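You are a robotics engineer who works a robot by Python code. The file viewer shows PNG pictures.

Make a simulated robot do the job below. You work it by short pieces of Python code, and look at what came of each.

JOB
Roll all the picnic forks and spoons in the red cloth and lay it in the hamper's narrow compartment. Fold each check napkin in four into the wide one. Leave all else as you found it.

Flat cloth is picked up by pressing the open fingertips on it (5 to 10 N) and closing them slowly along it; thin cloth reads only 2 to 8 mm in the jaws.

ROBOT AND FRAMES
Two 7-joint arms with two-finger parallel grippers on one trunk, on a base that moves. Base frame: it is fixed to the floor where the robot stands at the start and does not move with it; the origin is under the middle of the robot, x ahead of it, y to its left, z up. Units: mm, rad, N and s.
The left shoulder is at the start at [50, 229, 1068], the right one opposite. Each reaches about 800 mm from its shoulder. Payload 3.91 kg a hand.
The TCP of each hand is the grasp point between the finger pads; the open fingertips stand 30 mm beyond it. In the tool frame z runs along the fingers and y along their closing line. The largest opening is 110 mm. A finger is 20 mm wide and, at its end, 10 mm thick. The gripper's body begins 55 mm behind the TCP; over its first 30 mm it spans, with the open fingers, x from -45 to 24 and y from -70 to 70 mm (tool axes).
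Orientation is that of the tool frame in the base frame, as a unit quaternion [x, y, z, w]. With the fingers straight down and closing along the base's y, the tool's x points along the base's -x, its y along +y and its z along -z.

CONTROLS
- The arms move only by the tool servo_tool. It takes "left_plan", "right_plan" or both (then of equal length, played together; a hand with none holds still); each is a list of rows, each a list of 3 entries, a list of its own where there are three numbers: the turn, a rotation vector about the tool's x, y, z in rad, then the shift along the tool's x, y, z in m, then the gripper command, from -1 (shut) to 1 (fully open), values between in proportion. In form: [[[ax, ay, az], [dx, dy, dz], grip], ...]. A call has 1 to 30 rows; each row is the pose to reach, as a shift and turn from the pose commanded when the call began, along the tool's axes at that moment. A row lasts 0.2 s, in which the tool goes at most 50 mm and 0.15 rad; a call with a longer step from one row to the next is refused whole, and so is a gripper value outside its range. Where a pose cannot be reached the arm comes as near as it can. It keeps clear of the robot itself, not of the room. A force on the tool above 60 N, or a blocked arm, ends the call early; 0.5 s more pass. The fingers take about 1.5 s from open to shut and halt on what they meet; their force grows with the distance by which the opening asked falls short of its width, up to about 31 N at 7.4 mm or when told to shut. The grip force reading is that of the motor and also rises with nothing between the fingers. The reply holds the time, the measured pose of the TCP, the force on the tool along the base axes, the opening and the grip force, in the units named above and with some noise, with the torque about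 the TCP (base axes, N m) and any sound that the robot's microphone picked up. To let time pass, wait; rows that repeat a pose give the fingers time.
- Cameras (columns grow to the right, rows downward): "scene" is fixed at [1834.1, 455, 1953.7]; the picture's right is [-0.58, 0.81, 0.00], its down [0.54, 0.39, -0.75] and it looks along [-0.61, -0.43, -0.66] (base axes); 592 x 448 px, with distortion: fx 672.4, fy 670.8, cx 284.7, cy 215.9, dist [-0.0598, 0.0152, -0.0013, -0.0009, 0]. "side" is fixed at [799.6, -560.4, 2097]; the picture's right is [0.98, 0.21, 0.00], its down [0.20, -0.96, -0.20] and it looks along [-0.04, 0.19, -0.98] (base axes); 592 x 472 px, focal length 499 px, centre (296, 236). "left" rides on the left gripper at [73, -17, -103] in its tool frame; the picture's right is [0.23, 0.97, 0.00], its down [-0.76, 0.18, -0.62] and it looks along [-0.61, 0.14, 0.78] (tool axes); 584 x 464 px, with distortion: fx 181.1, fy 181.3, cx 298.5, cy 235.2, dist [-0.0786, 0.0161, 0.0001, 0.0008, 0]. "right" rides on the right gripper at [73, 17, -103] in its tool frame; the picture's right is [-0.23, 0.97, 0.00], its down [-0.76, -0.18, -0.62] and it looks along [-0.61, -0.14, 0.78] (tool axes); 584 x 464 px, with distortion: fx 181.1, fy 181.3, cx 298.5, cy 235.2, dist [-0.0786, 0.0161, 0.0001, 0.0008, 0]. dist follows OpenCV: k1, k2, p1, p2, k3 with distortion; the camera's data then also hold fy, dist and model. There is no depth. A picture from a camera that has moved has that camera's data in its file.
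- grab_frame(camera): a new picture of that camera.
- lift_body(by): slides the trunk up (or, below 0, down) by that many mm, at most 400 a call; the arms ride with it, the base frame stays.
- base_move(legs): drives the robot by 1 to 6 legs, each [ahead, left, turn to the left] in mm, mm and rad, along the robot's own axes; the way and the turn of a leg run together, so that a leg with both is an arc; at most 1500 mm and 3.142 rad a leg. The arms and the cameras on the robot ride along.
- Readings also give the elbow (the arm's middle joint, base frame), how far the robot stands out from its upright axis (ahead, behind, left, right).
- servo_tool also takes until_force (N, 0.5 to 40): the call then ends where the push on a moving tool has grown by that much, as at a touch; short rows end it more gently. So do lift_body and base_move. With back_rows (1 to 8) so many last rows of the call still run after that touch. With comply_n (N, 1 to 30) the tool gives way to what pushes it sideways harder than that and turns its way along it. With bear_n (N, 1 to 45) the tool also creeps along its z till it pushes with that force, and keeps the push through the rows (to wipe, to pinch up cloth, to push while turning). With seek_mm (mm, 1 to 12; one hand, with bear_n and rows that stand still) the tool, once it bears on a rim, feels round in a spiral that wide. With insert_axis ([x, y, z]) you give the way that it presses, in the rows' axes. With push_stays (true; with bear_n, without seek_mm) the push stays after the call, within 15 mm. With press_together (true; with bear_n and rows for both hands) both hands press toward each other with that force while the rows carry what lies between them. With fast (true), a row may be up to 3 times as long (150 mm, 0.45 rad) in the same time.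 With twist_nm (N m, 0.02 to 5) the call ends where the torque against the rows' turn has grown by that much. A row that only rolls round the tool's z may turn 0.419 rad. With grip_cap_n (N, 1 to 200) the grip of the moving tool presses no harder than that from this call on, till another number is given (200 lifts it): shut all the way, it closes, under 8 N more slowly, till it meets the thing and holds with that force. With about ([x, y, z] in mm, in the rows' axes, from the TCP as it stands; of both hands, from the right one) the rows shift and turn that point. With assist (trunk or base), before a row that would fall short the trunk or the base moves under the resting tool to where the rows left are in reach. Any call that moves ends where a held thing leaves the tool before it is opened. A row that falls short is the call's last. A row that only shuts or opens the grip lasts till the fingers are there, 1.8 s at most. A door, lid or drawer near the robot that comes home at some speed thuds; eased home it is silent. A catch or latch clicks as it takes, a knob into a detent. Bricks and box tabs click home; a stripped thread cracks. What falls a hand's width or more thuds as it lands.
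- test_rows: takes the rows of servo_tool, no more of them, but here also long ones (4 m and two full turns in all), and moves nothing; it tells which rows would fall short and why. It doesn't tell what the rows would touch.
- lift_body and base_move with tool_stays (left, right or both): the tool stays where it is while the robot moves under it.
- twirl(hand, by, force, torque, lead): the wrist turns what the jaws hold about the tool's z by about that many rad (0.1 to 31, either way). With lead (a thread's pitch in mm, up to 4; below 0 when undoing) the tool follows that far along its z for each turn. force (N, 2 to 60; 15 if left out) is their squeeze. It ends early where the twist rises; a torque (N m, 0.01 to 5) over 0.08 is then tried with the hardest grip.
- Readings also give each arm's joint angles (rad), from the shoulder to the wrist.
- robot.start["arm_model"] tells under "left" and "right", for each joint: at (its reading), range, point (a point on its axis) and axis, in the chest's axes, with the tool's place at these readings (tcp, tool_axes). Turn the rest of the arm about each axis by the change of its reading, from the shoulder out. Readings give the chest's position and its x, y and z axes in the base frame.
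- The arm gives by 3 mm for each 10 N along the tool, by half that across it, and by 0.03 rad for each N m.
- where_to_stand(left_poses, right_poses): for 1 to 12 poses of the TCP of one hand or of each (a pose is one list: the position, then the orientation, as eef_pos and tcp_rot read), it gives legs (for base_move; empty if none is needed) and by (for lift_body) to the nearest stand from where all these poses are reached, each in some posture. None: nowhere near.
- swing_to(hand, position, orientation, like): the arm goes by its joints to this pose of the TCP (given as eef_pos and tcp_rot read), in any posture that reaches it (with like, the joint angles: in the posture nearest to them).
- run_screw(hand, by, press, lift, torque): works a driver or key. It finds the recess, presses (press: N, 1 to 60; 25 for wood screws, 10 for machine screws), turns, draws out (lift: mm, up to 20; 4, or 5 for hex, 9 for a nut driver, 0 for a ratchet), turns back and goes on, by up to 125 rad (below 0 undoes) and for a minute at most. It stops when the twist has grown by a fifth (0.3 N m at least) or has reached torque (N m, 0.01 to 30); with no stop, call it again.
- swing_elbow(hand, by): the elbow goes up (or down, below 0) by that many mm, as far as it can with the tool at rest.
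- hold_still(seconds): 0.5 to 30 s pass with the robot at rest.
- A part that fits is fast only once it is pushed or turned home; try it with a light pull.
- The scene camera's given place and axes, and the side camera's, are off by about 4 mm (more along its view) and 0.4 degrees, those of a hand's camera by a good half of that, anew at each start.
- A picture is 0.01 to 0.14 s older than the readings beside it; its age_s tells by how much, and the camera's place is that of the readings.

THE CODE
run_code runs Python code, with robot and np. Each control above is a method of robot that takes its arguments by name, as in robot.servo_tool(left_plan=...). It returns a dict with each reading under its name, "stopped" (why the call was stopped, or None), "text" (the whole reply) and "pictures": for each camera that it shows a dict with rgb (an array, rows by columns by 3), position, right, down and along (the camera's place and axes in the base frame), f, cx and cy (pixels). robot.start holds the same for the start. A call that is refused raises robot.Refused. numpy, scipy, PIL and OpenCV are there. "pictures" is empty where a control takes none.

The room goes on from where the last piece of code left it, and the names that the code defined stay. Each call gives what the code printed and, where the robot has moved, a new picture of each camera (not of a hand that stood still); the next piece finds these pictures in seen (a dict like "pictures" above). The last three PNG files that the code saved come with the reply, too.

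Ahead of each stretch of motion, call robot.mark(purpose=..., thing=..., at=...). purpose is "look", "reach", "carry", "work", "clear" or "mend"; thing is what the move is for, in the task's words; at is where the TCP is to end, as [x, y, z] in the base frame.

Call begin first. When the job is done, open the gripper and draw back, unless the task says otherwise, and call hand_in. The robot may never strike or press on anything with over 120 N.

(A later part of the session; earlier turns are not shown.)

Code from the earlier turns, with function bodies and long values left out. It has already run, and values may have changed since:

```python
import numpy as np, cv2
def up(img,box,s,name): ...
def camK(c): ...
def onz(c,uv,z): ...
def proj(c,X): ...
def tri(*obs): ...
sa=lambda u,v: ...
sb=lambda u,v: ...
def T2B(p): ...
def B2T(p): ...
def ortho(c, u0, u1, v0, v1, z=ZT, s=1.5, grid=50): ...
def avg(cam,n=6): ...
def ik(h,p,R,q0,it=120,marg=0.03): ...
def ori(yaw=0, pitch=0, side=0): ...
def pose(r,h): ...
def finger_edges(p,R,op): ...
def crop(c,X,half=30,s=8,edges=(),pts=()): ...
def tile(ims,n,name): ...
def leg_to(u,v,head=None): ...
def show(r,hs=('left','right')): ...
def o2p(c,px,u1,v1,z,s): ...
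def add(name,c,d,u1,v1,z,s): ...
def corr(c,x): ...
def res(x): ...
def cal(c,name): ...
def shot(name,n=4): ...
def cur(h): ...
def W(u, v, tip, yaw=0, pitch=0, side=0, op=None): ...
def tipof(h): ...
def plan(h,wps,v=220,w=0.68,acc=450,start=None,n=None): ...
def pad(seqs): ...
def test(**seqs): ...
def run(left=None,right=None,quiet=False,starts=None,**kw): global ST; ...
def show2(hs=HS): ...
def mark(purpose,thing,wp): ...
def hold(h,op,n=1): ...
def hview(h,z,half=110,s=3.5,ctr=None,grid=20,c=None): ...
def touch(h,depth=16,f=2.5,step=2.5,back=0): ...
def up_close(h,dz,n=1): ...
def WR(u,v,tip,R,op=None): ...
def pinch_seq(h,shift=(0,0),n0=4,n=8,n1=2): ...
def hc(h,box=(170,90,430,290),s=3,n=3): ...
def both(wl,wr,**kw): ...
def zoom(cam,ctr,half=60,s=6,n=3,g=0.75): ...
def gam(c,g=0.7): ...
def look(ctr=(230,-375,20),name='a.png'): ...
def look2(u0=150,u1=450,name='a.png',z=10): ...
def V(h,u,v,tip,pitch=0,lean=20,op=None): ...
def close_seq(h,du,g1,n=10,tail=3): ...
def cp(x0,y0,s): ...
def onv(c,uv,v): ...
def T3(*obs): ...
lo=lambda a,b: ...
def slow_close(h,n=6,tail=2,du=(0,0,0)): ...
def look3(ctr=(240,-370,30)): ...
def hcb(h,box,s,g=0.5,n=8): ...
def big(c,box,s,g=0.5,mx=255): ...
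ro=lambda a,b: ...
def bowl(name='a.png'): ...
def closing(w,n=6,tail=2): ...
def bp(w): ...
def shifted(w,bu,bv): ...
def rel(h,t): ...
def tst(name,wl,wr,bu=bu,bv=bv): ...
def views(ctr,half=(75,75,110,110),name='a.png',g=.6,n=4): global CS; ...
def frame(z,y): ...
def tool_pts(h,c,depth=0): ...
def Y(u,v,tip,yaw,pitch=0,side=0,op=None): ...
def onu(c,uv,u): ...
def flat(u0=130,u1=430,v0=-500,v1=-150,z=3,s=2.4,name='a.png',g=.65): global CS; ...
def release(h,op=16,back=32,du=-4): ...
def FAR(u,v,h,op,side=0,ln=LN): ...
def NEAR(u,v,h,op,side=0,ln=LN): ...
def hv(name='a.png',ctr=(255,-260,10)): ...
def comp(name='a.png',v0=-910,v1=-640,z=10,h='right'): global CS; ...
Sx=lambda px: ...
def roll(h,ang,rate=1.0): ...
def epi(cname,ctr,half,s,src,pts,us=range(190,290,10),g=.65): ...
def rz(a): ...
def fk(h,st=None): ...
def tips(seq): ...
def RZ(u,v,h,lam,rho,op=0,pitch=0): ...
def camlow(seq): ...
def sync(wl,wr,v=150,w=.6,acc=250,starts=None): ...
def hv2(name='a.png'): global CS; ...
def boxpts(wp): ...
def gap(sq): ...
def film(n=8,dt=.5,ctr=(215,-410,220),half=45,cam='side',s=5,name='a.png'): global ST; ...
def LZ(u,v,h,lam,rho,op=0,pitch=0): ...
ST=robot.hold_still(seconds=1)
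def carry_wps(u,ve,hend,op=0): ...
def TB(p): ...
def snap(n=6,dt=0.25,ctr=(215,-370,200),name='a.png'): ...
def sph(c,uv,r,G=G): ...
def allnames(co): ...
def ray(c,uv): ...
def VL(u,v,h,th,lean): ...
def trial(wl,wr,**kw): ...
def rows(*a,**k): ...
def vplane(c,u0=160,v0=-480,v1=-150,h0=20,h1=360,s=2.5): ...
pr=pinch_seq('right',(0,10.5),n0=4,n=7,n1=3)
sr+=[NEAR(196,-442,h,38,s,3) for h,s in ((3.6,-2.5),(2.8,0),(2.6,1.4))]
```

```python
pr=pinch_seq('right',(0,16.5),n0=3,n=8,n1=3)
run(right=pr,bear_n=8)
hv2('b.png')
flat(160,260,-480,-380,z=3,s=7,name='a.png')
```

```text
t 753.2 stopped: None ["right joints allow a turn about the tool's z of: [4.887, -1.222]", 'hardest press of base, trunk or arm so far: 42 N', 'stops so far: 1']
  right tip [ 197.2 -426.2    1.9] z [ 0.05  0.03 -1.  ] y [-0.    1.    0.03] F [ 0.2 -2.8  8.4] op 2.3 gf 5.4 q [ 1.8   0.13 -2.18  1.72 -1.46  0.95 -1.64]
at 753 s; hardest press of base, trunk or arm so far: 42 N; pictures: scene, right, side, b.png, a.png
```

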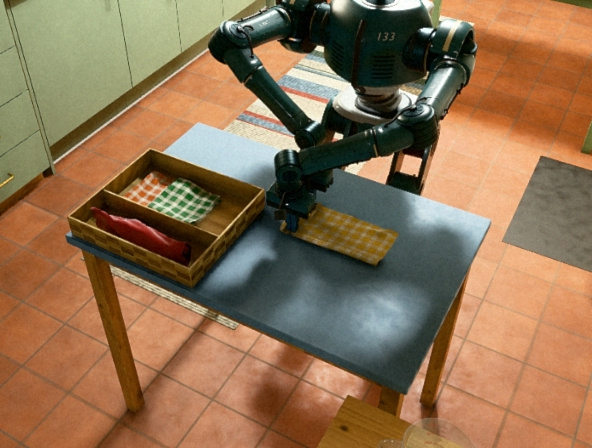

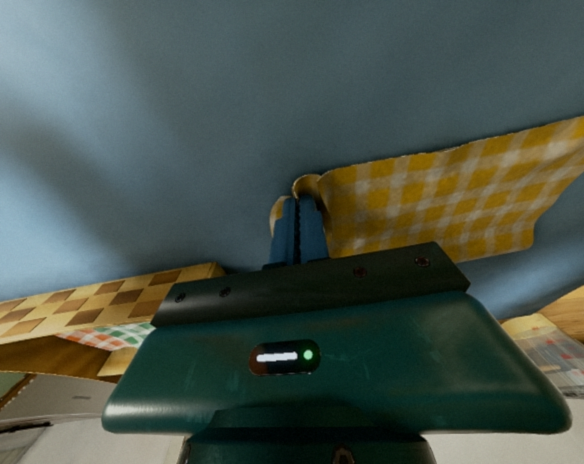

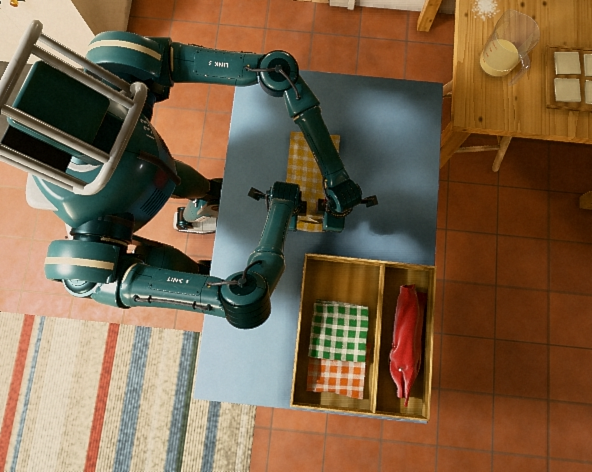

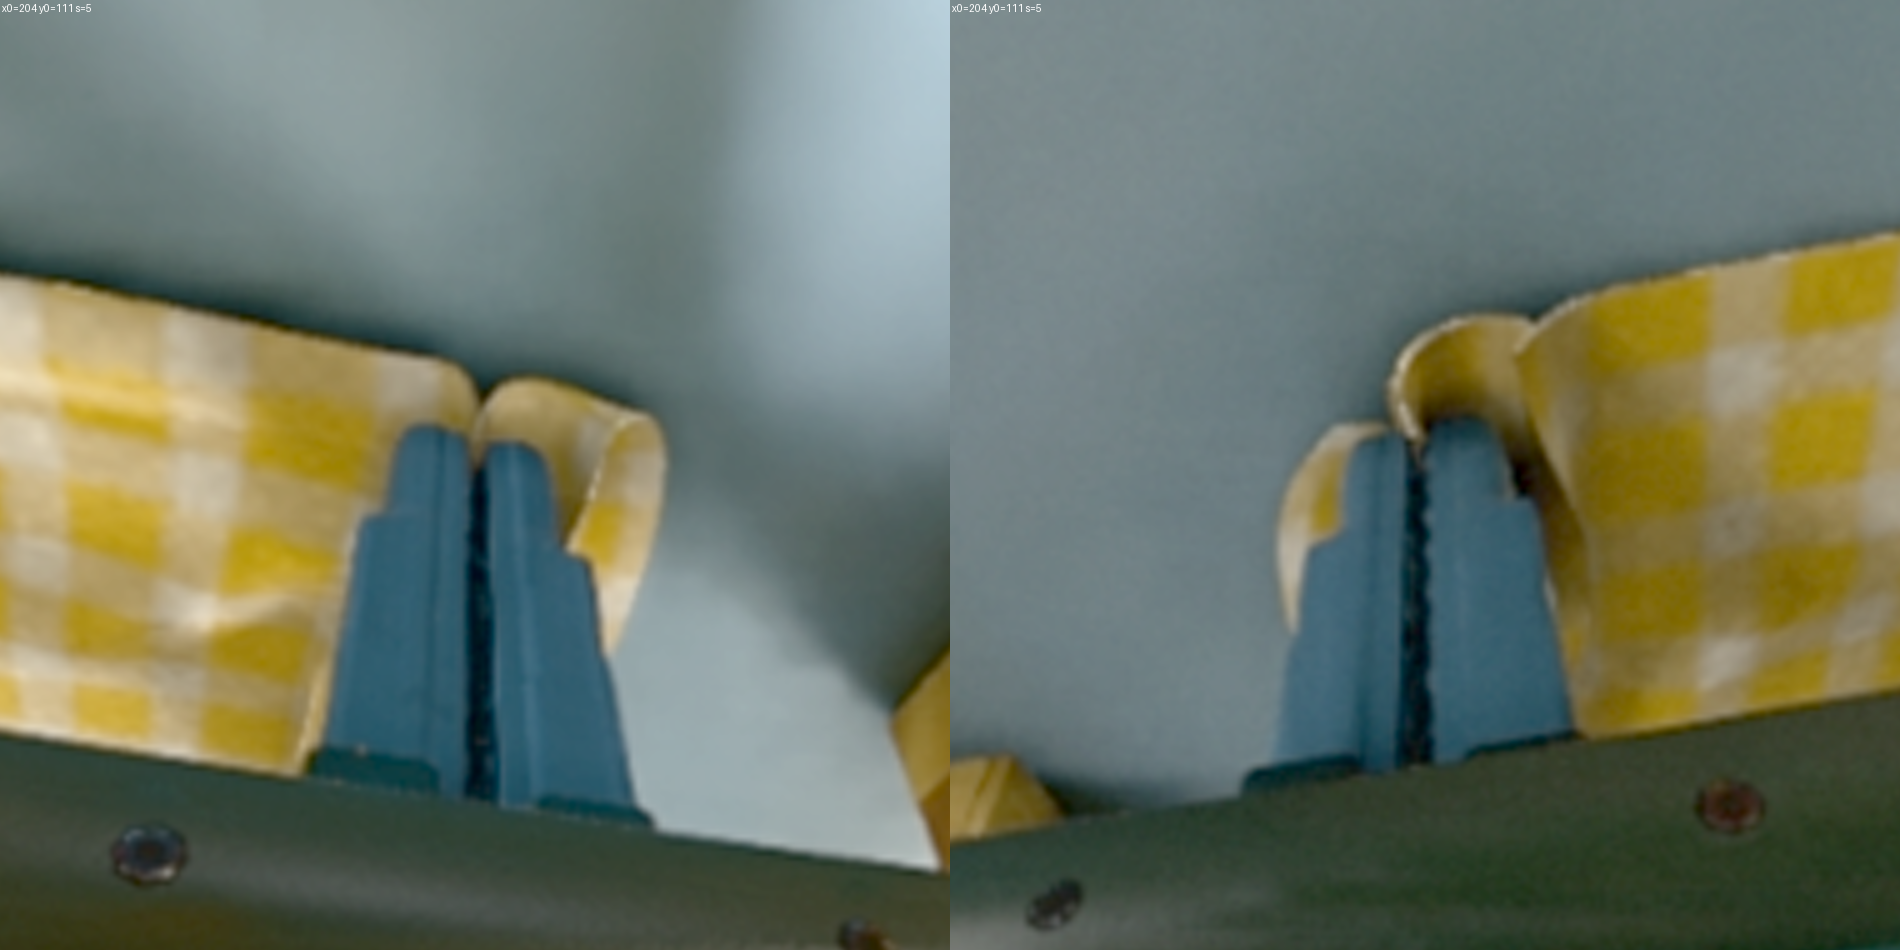

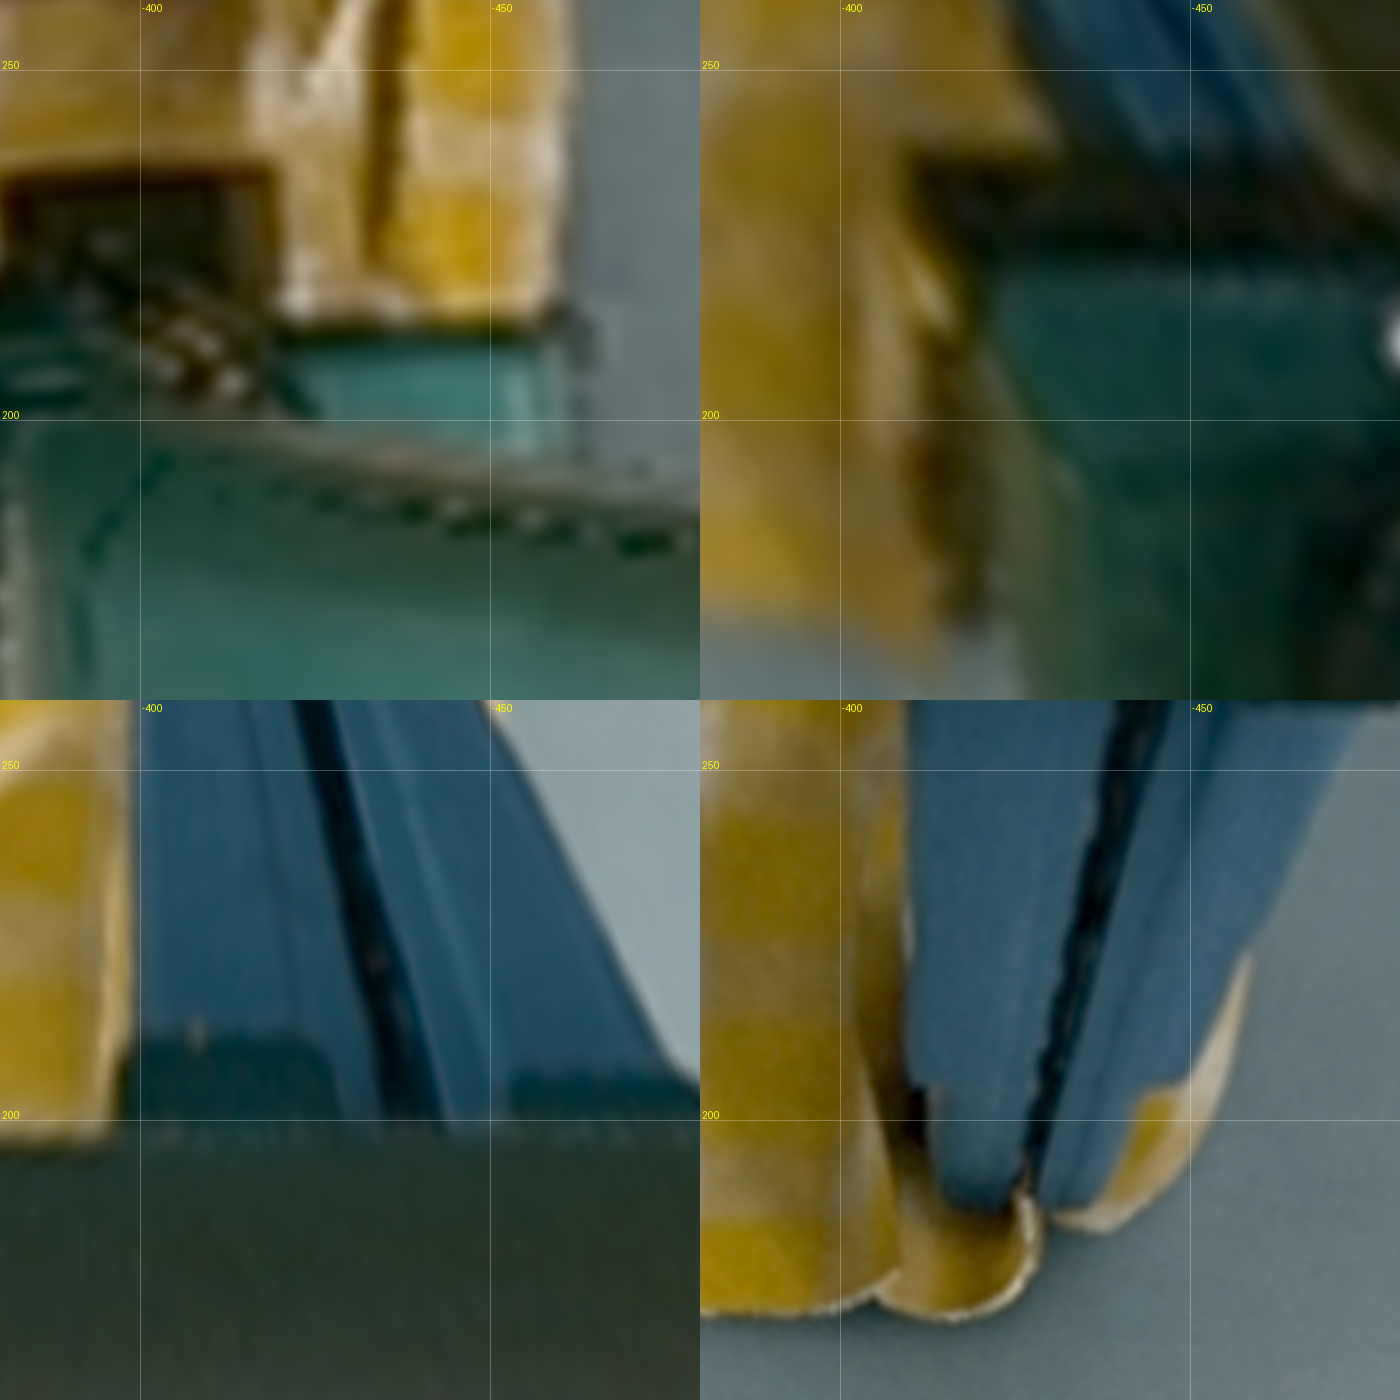

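```python
wl=[FAR(292,-413,26,0,0,7.5),FAR(291.5,-391,56,0,0,7)]
wr=[NEAR(196.5,-423.5,32,0,2,3.5),NEAR(195.5,-401,62,0,3,4)]
sq=sync(wl,wr,v=70,w=0.6,acc=160)
print(gap(sq), rows('right',sq['right'])[0])
mark('work','yellow check napkin',NEAR(193,-237,14.5,0,6,4))
run(**sq,grip_cap_n=22)
hv2('b.png')
views((245,-400,30),(50,45,130,130),'a.png',g=0.6,n=4)
```

```text
[24, 24, 24, 24, 24, 24] [[-0.0016375023933055122, -0.0025260919169722237, 0.0006964347464100621], [-0.0001350417271711803, 0.00030642107876523373, -0.007036149678401301], -1.0]
t 754.9 stopped: None ["left joints allow a turn about the tool's z of: [4.014, -2.094]", "right joints allow a turn about the tool's z of: [5.061, -1.396]", 'hardest press of base, trunk or arm so far: 42 N', 'stops so far: 1']
  left tip [ 291.  -390.7   55.8] z [-0.13  0.   -0.99] y [ 0. -1. -0.] F [ 0.4 -0.3  0.2] op 1.8 gf 18.5 q [ 1.61  0.21 -1.83  1.23 -1.34  1.42  0.98]
  right tip [ 195.5 -400.6   59. ] z [ 0.07  0.05 -1.  ] y [-0.    1.    0.05] F [ 0.5 -0.6 -0.5] op 1.6 gf 19.2 q [ 1.89  0.12 -2.07  1.74 -1.38  1.02 -1.63]
at 755 s; hardest press of base, trunk or arm so far: 42 N; pictures: scene, right, left, side, b.png, a.png
```

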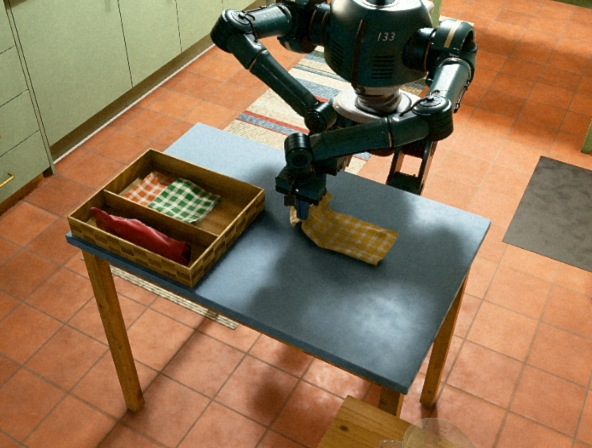

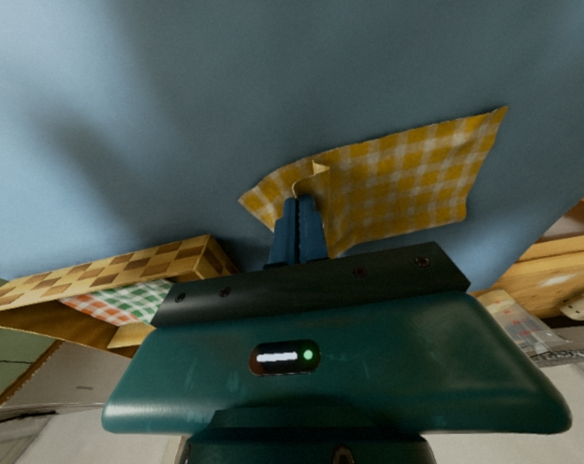

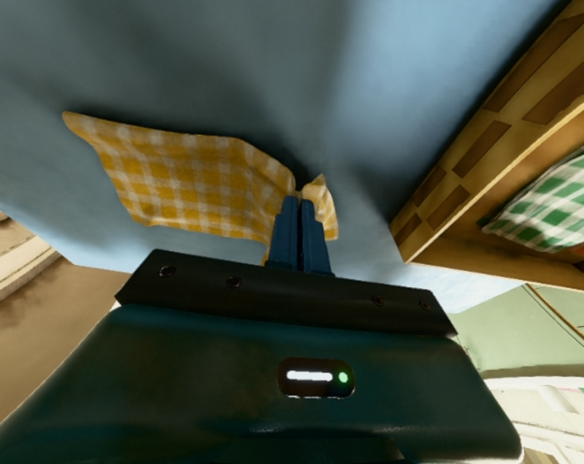

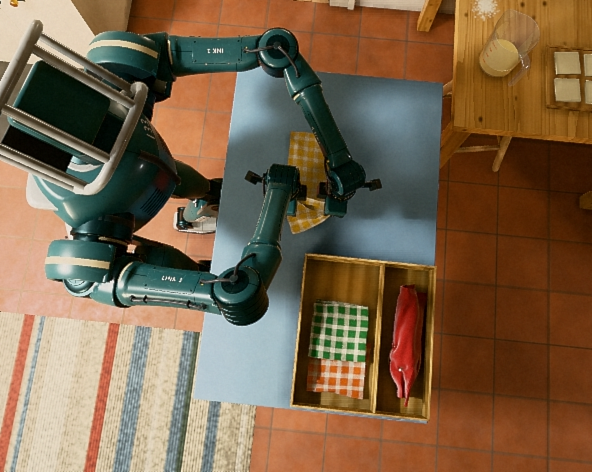

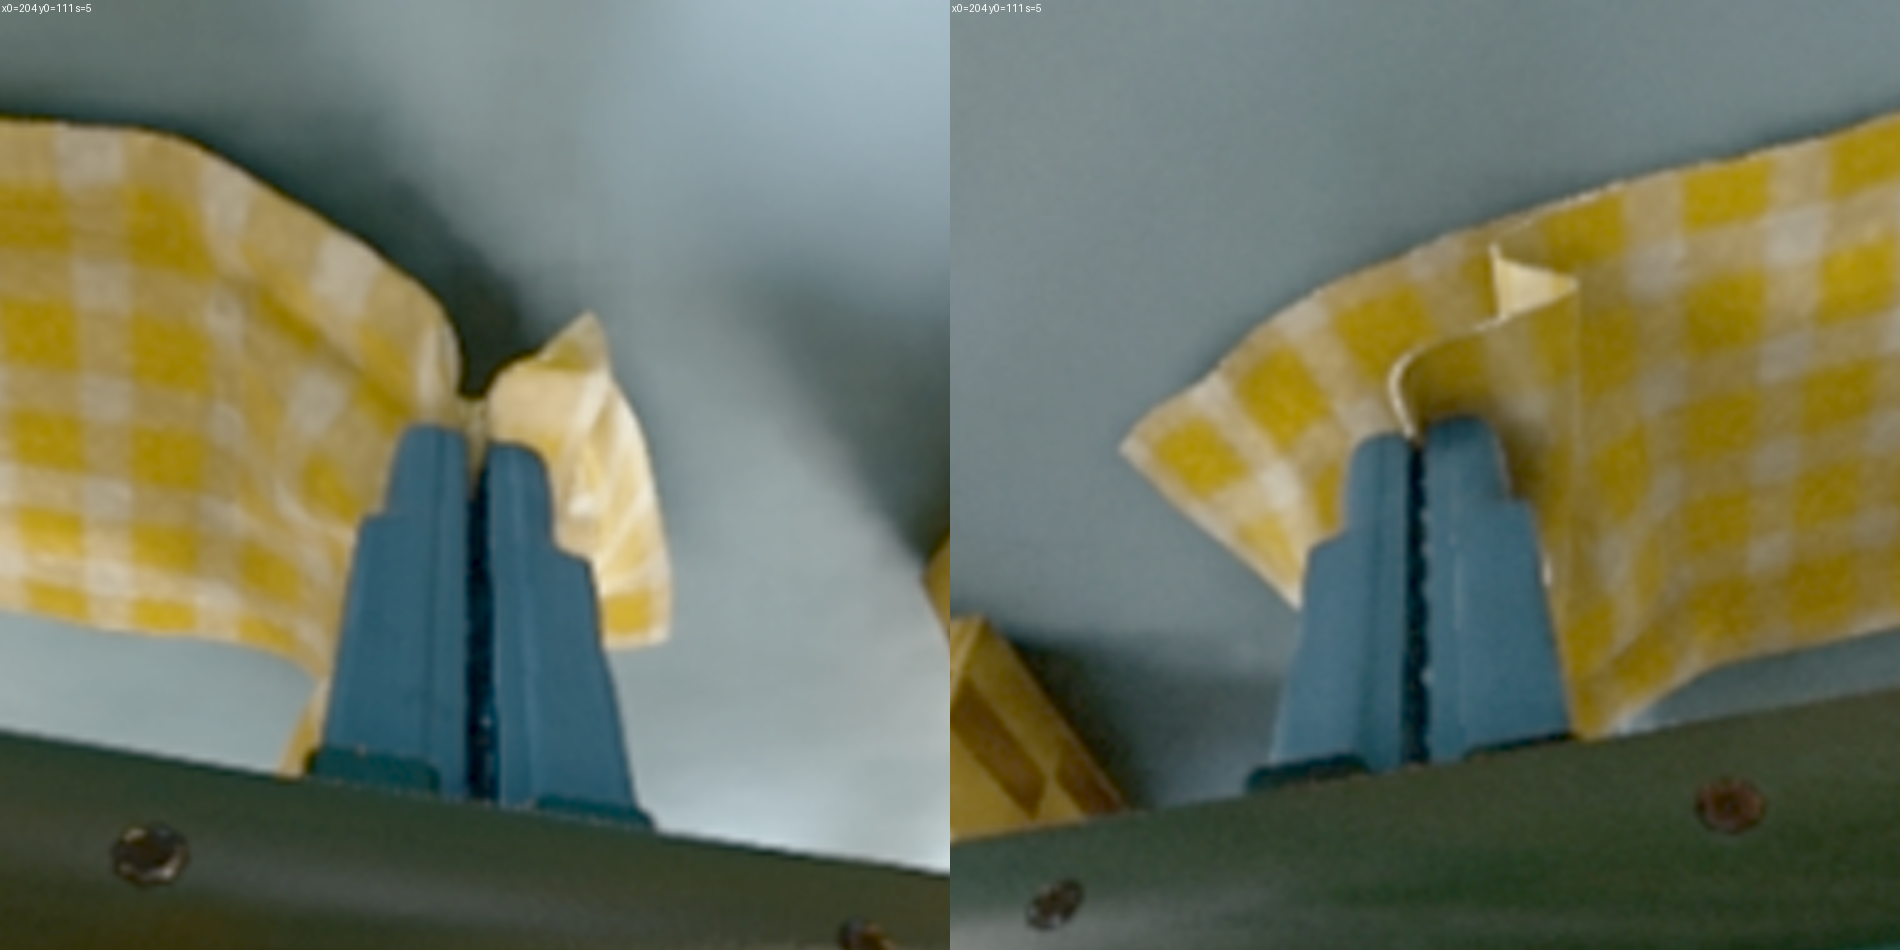

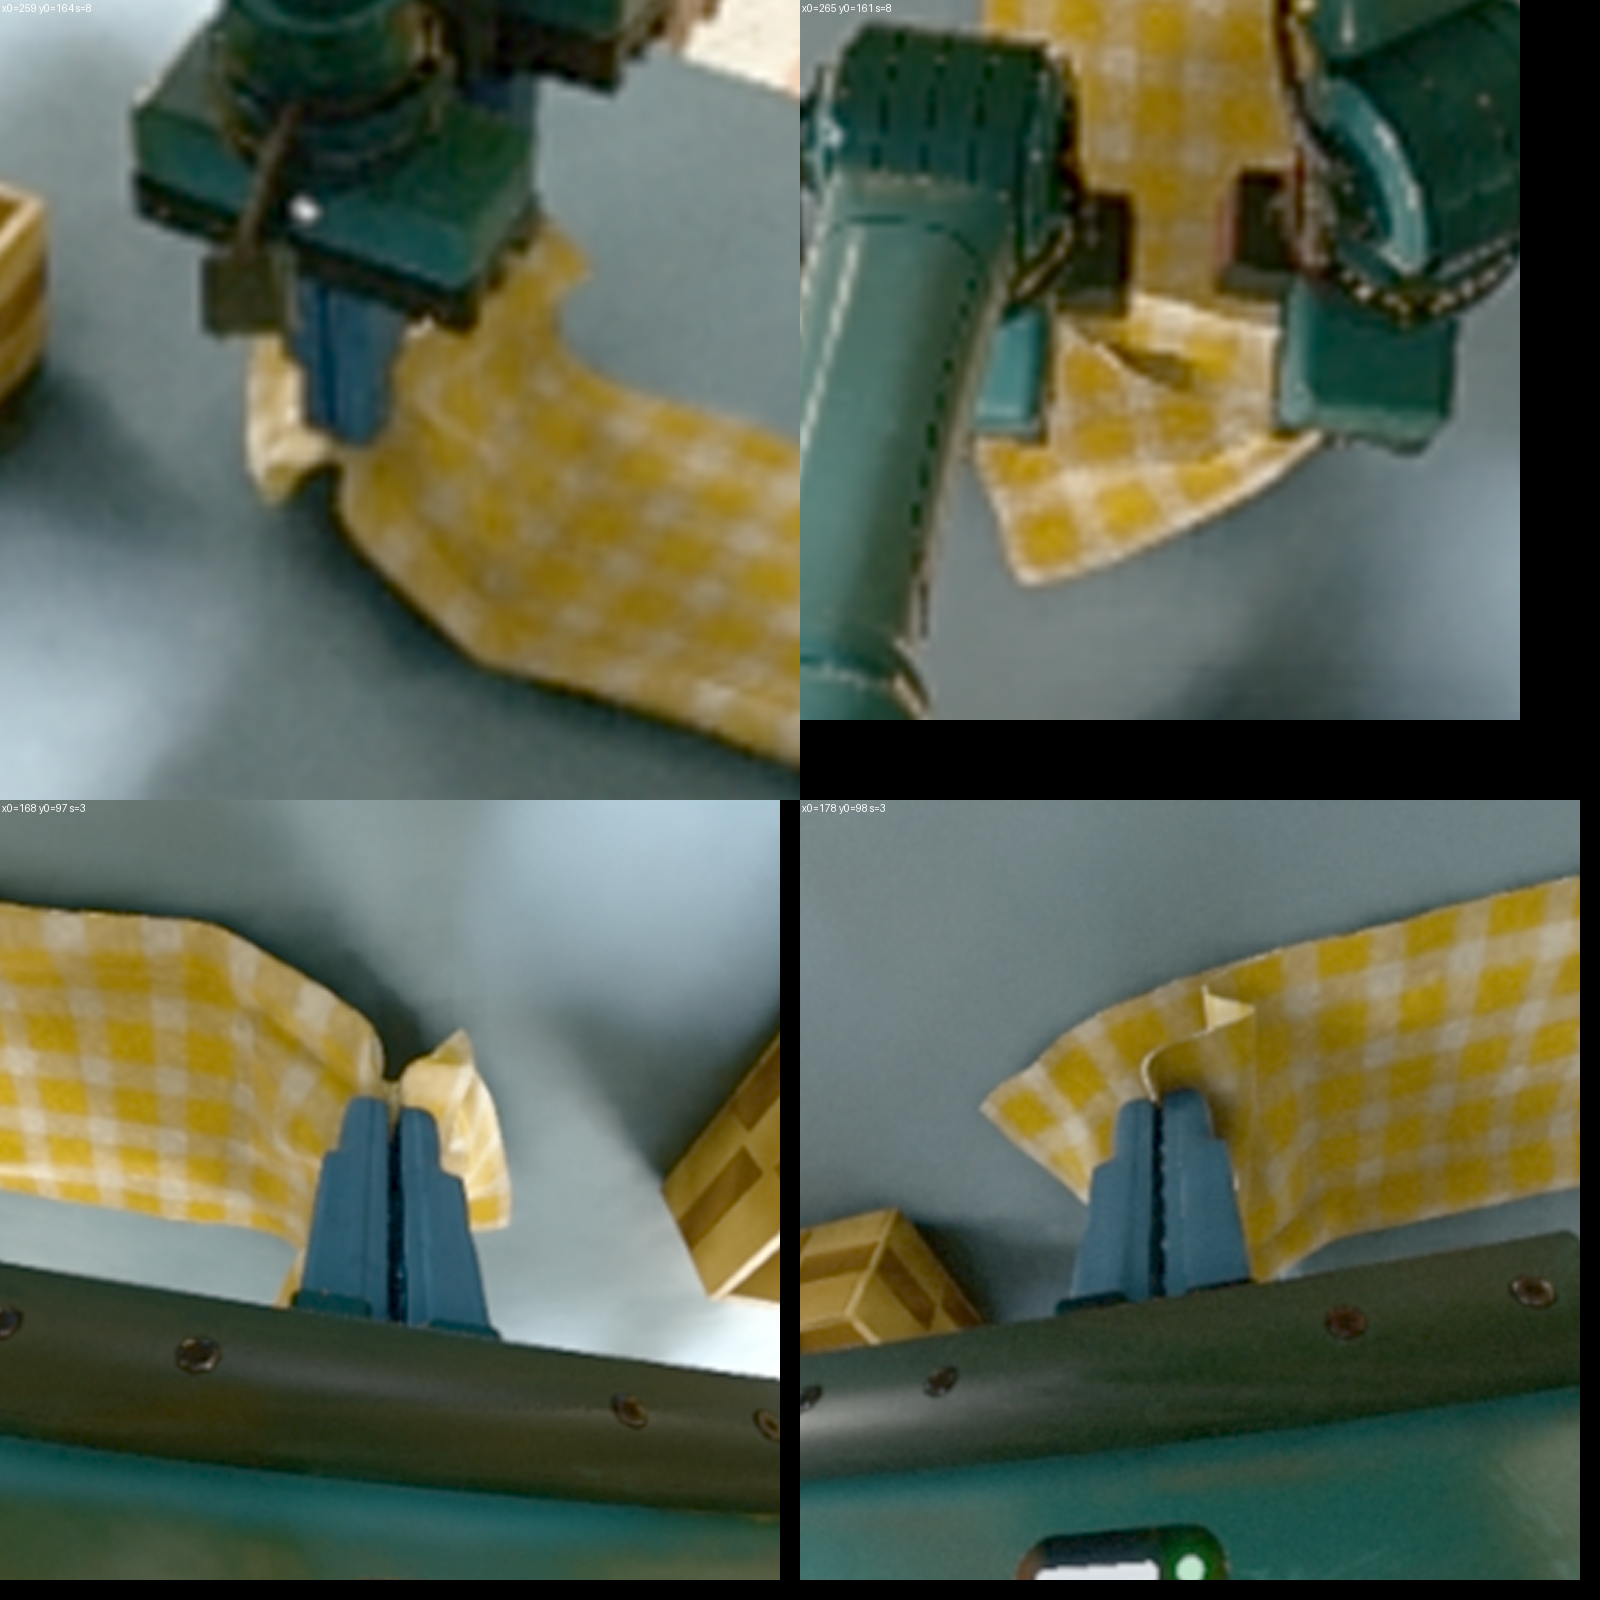

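```python
print([k for k in ST.keys()]); print(ST['right'].keys() if 'right' in ST and hasattr(ST['right'],'keys') else '')
wl=[FAR(292,-411,28,0,0,7.5),FAR(292,-417,3,0,0,7.5)]
wr=[NEAR(197,-420,30,0,0,3),NEAR(198,-424,2.8,0,-5,2)]
sq=sync(wl,wr,v=70,w=0.6,acc=160)
sr=[NEAR(198,-424-18*k,2.8+1.6*k,1.8+36.2*k,-5,2) for k in (0.12,0.3,0.5,0.7,0.88,1.0,1.0)]
sr+=[NEAR(198,-442,h,38,s,2) for h,s in ((3.8,-2.5),(3.2,-0.5),(3.2,0.3),(3.2,0.3))]
full={'left':sq['left']+[wl[-1]]*len(sr),'right':sq['right']+sr}
print(min(gap(full)))
mark('mend','yellow check napkin',sr[-1])
run(**full,grip_cap_n=200)
print(ST['text'][:1500])
flat(160,260,-490,-390,z=3,s=7,name='a.png')
```

```text
['stopped', 'text', 'time', 'left_eef_pos', 'left_tcp_rot', 'left_force', 'left_torque', 'left_opening', 'left_grip_force', 'left_joint angles', 'left_elbow', 'right_eef_pos', 'right_tcp_rot', 'right_force', 'right_torque', 'right_opening', 'right_grip_force', 'right_joint angles', 'right_elbow', "left joints allow a turn about the tool's z of", "right joints allow a turn about the tool's z of", 'trunk travel left (down, up)', 'robot x, y, heading', 'stands out', 'chest position', 'chest axes', 'hardest press of base, trunk or arm so far', 'stops so far', 'pictures']

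18
t 758.4 stopped: None ["left joints allow a turn about the tool's z of: [2.967, -2.094]", "right joints allow a turn about the tool's z of: [4.887, -1.222]", 'hardest press of base, trunk or arm so far: 42 N', 'stops so far: 1']
  left tip [ 292.9 -416.8    3.3] z [-0.13  0.   -0.99] y [ 0. -1. -0.] F [ 0.1 -0.6  0.9] op 1.8 gf 30.8 q [ 1.51  0.1  -1.86  1.1  -1.38  1.36  0.97]
  right tip [ 197.3 -442.4    2.7] z [ 0.03  0.   -1.  ] y [0. 1. 0.] F [ 0.4 -0.3 -0.4] op 37.7 gf 0.0 q [ 1.8   0.16 -2.18  1.74 -1.45  0.97 -1.66]
time: 758.4
left_eef_pos: [824.9, -237.9, 835.6]
left_tcp_rot: [0.996, 0.055, -0.064, 0.002]
left_force: [0.2, -0.6, 0.9]
left_torque: [0.09, 0.03, 0.01]
left_opening: 1.8
left_grip_force: 30.8
left_joint angles: [1.513, 0.103, -1.859, 1.103, -1.379, 1.356, 0.969]
left_elbow: [652.0, -25.0, 1107.8]
right_eef_pos: [727.9, -274.4, 835.2]
right_tcp_rot: [-0.053, 0.998, 0.003, 0.017]
right_force: [0.4, -0.3, -0.4]
right_torque: [0.05, 0.02, -0.01]
right_opening: 37.7
right_grip_force: 0.0
right_joint angles: [1.801, 0.157, -2.183, 1.737, -1.449, 0.967, -1.656]
right_elbow: [701.1, -525.9, 1191.1]
left joints allow a turn about the tool's z of: [2.967, -2.094]
right joints allow a turn about the tool's z of: [4.887, -1.222]
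trunk travel left (down, up): [-350.0, 153.0]
robot x, y, heading: [317.5, -304.3, 0.112]
stands out: [620.0, 300.0, 310.0, 320.0]
chest position: [321.1, -305.1, 1131.2]
chest axes: [[0.994, 0.1097, 0.0001], [-0.1097, 0.994, 0.0], [-0.0001, -0.0001, 1.0]]
hardest press of base, trunk or arm so far: 42 N
stops so far: 1
at 759 s; hardest press of base, trunk or arm so far: 42 N; pictures: scene, right, left, side, a.png
```

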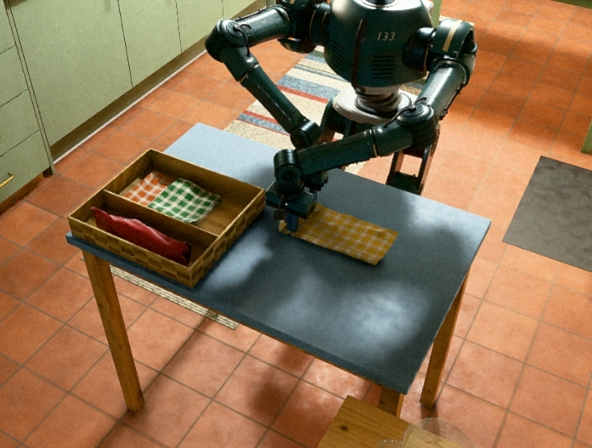

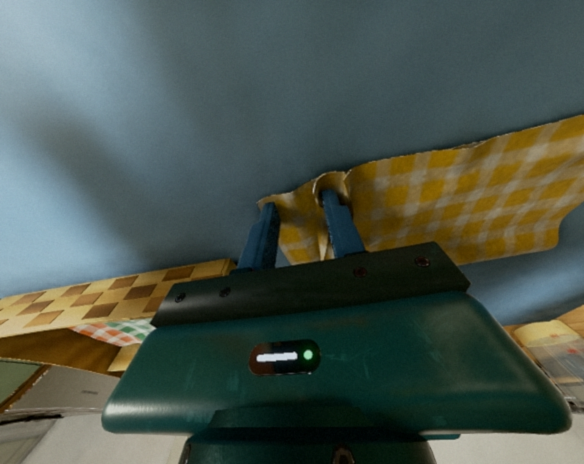

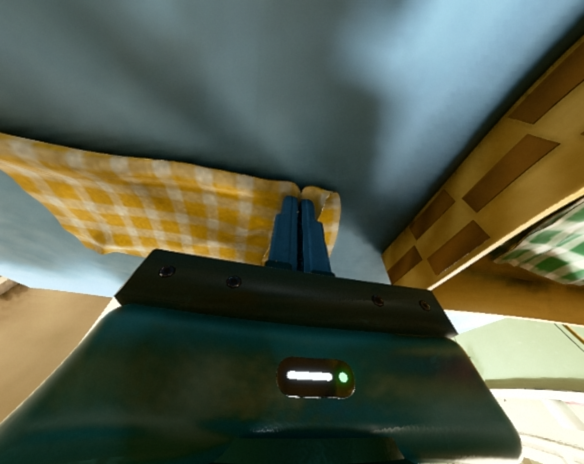

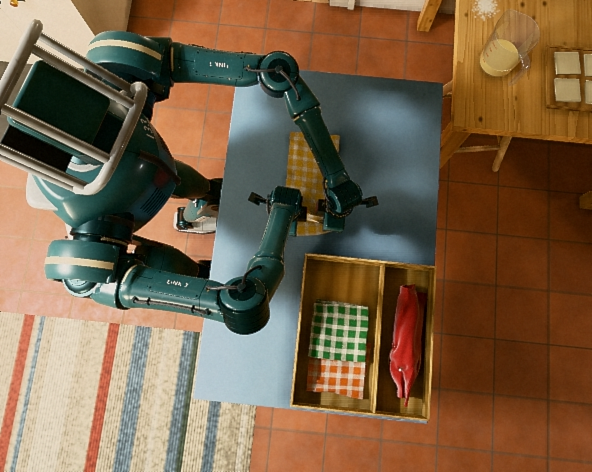

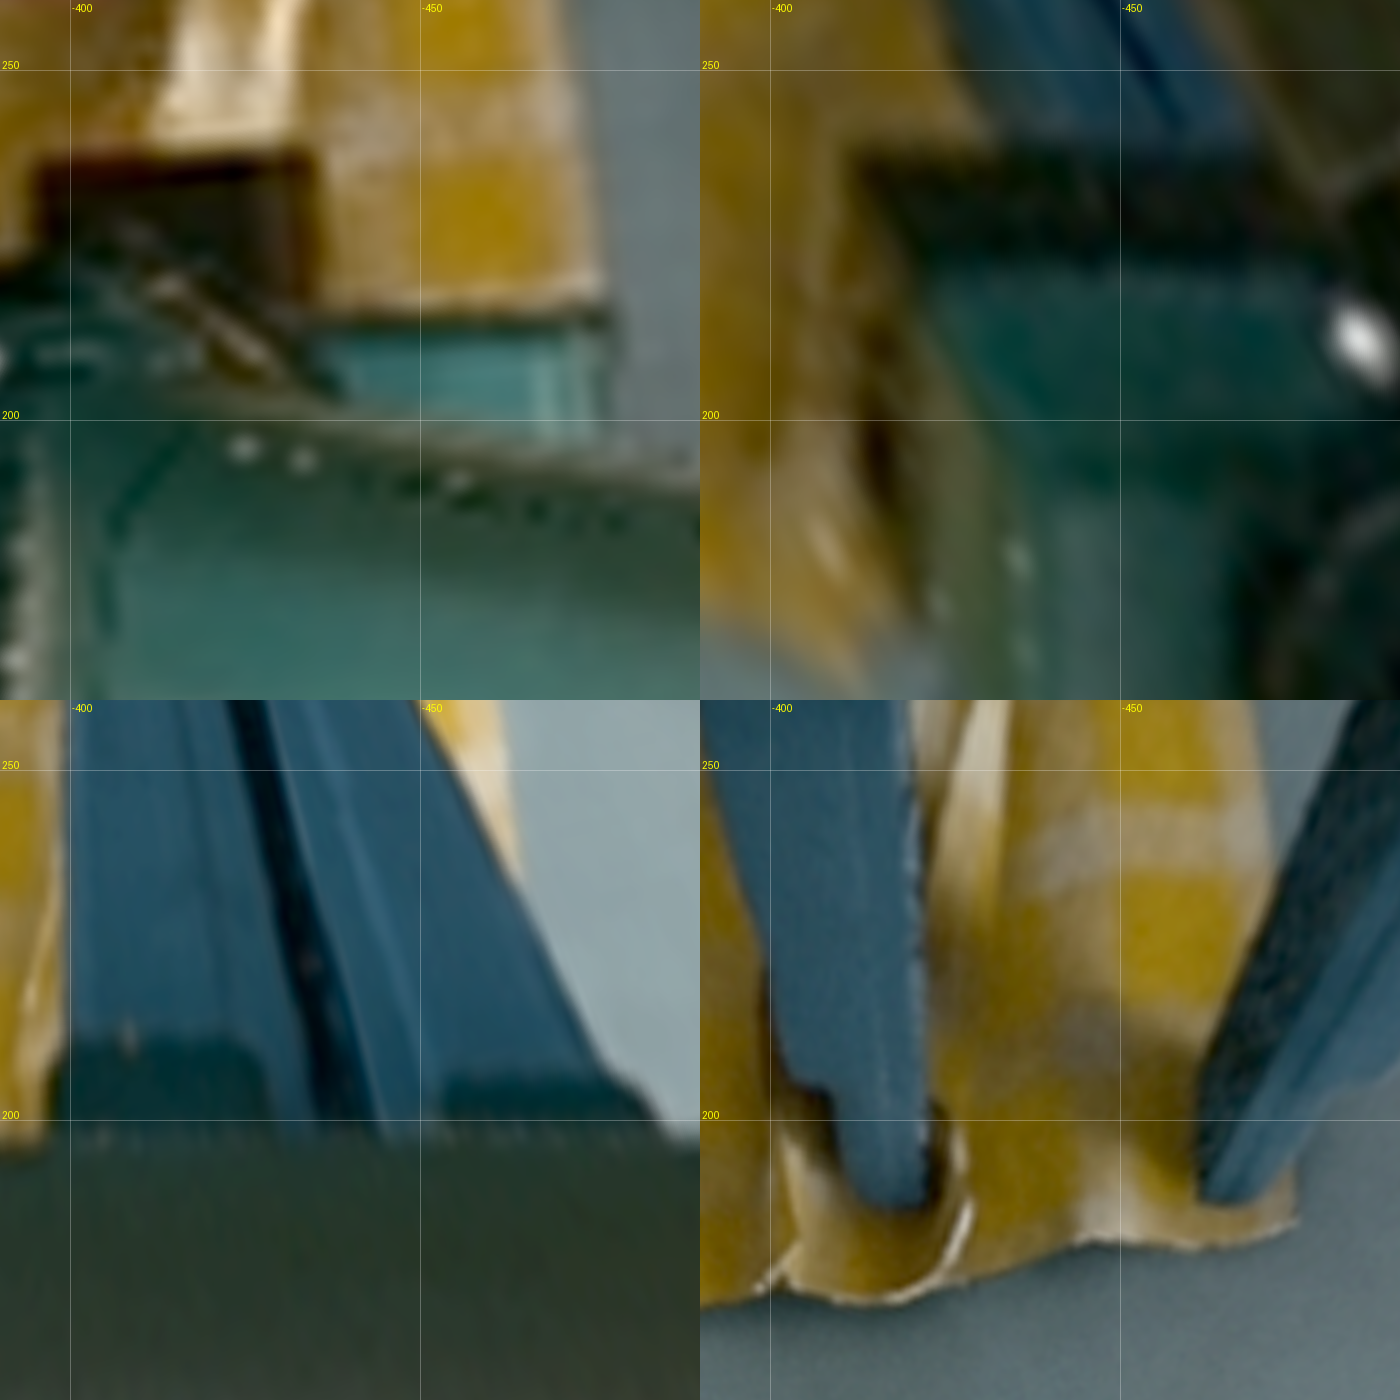

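```python
def tq(h='right'):
    t=np.array(ST[h+'_torque']); f=np.array(ST[h+'_force'])
    e=T2B((1,0,0))-T2B((0,0,0)); e2=T2B((0,1,0))-T2B((0,0,0))
    return round(float(t@e),3), round(float(t@e2),3), f.round(1)
print(tq())
run(right=hold('right',38,5),bear_n=12)
print(tq())
```

```text
(0.052, 0.014, array([ 0.4, -0.3, -0.4]))
t 759.7 stopped: None ["right joints allow a turn about the tool's z of: [4.887, -1.222]", 'hardest press of base, trunk or arm so far: 42 N', 'stops so far: 1']
  right tip [ 197.1 -441.6    1.7] z [ 0.03  0.01 -1.  ] y [0.   1.   0.01] F [-0.5 -2.9 11.6] op 37.7 gf 0.1 q [ 1.8   0.16 -2.18  1.73 -1.45  0.96 -1.66]
(0.033, 0.117, array([-0.2, -2.9, 11.6]))
at 760 s; hardest press of base, trunk or arm so far: 42 N; pictures: scene, side
```

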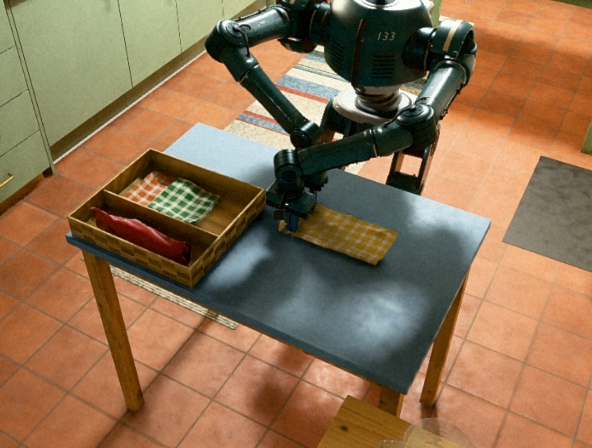

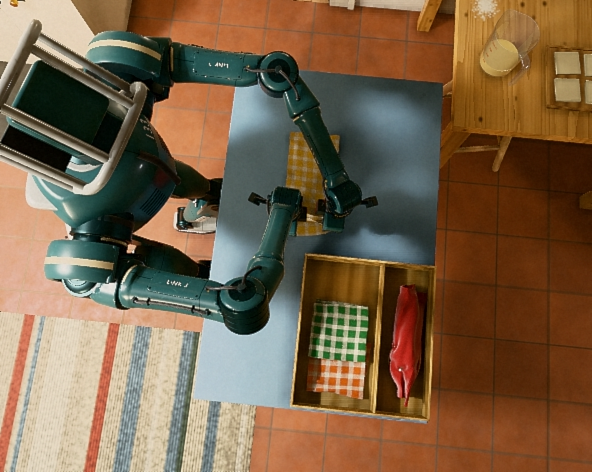

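```python
p,R_=cur('right')[:2]
def shf(dv,op): 
    w=hold('right',op,1)[0]
    return (np.array(w[0])+np.array([0,dv,0]),w[1],op)
sr=[shf(9*k,38-18*k) for k in (0.2,0.45,0.7,0.9,1.0,1.0)]
print(tips(sr)[[0,-1]])
run(right=sr,bear_n=11)
print(tq())
hv2('b.png')
flat(160,260,-490,-390,z=3,s=7,name='a.png')
```

```text
[[ 197.11 -439.76    1.72]
 [ 197.11 -432.56    1.72]]
t 762.0 stopped: None ["right joints allow a turn about the tool's z of: [4.887, -1.222]", 'hardest press of base, trunk or arm so far: 42 N', 'stops so far: 1']
  right tip [ 197.6 -431.4    1.7] z [ 0.04  0.01 -1.  ] y [0.   1.   0.01] F [ 0.5 -1.  10.8] op 17.9 gf 0.9 q [ 1.79  0.13 -2.17  1.71 -1.45  0.97 -1.65]
(0.158, 0.063, array([ 0.6, -0.9, 10.8]))
at 762 s; hardest press of base, trunk or arm so far: 42 N; pictures: scene, right, side, b.png, a.png
```

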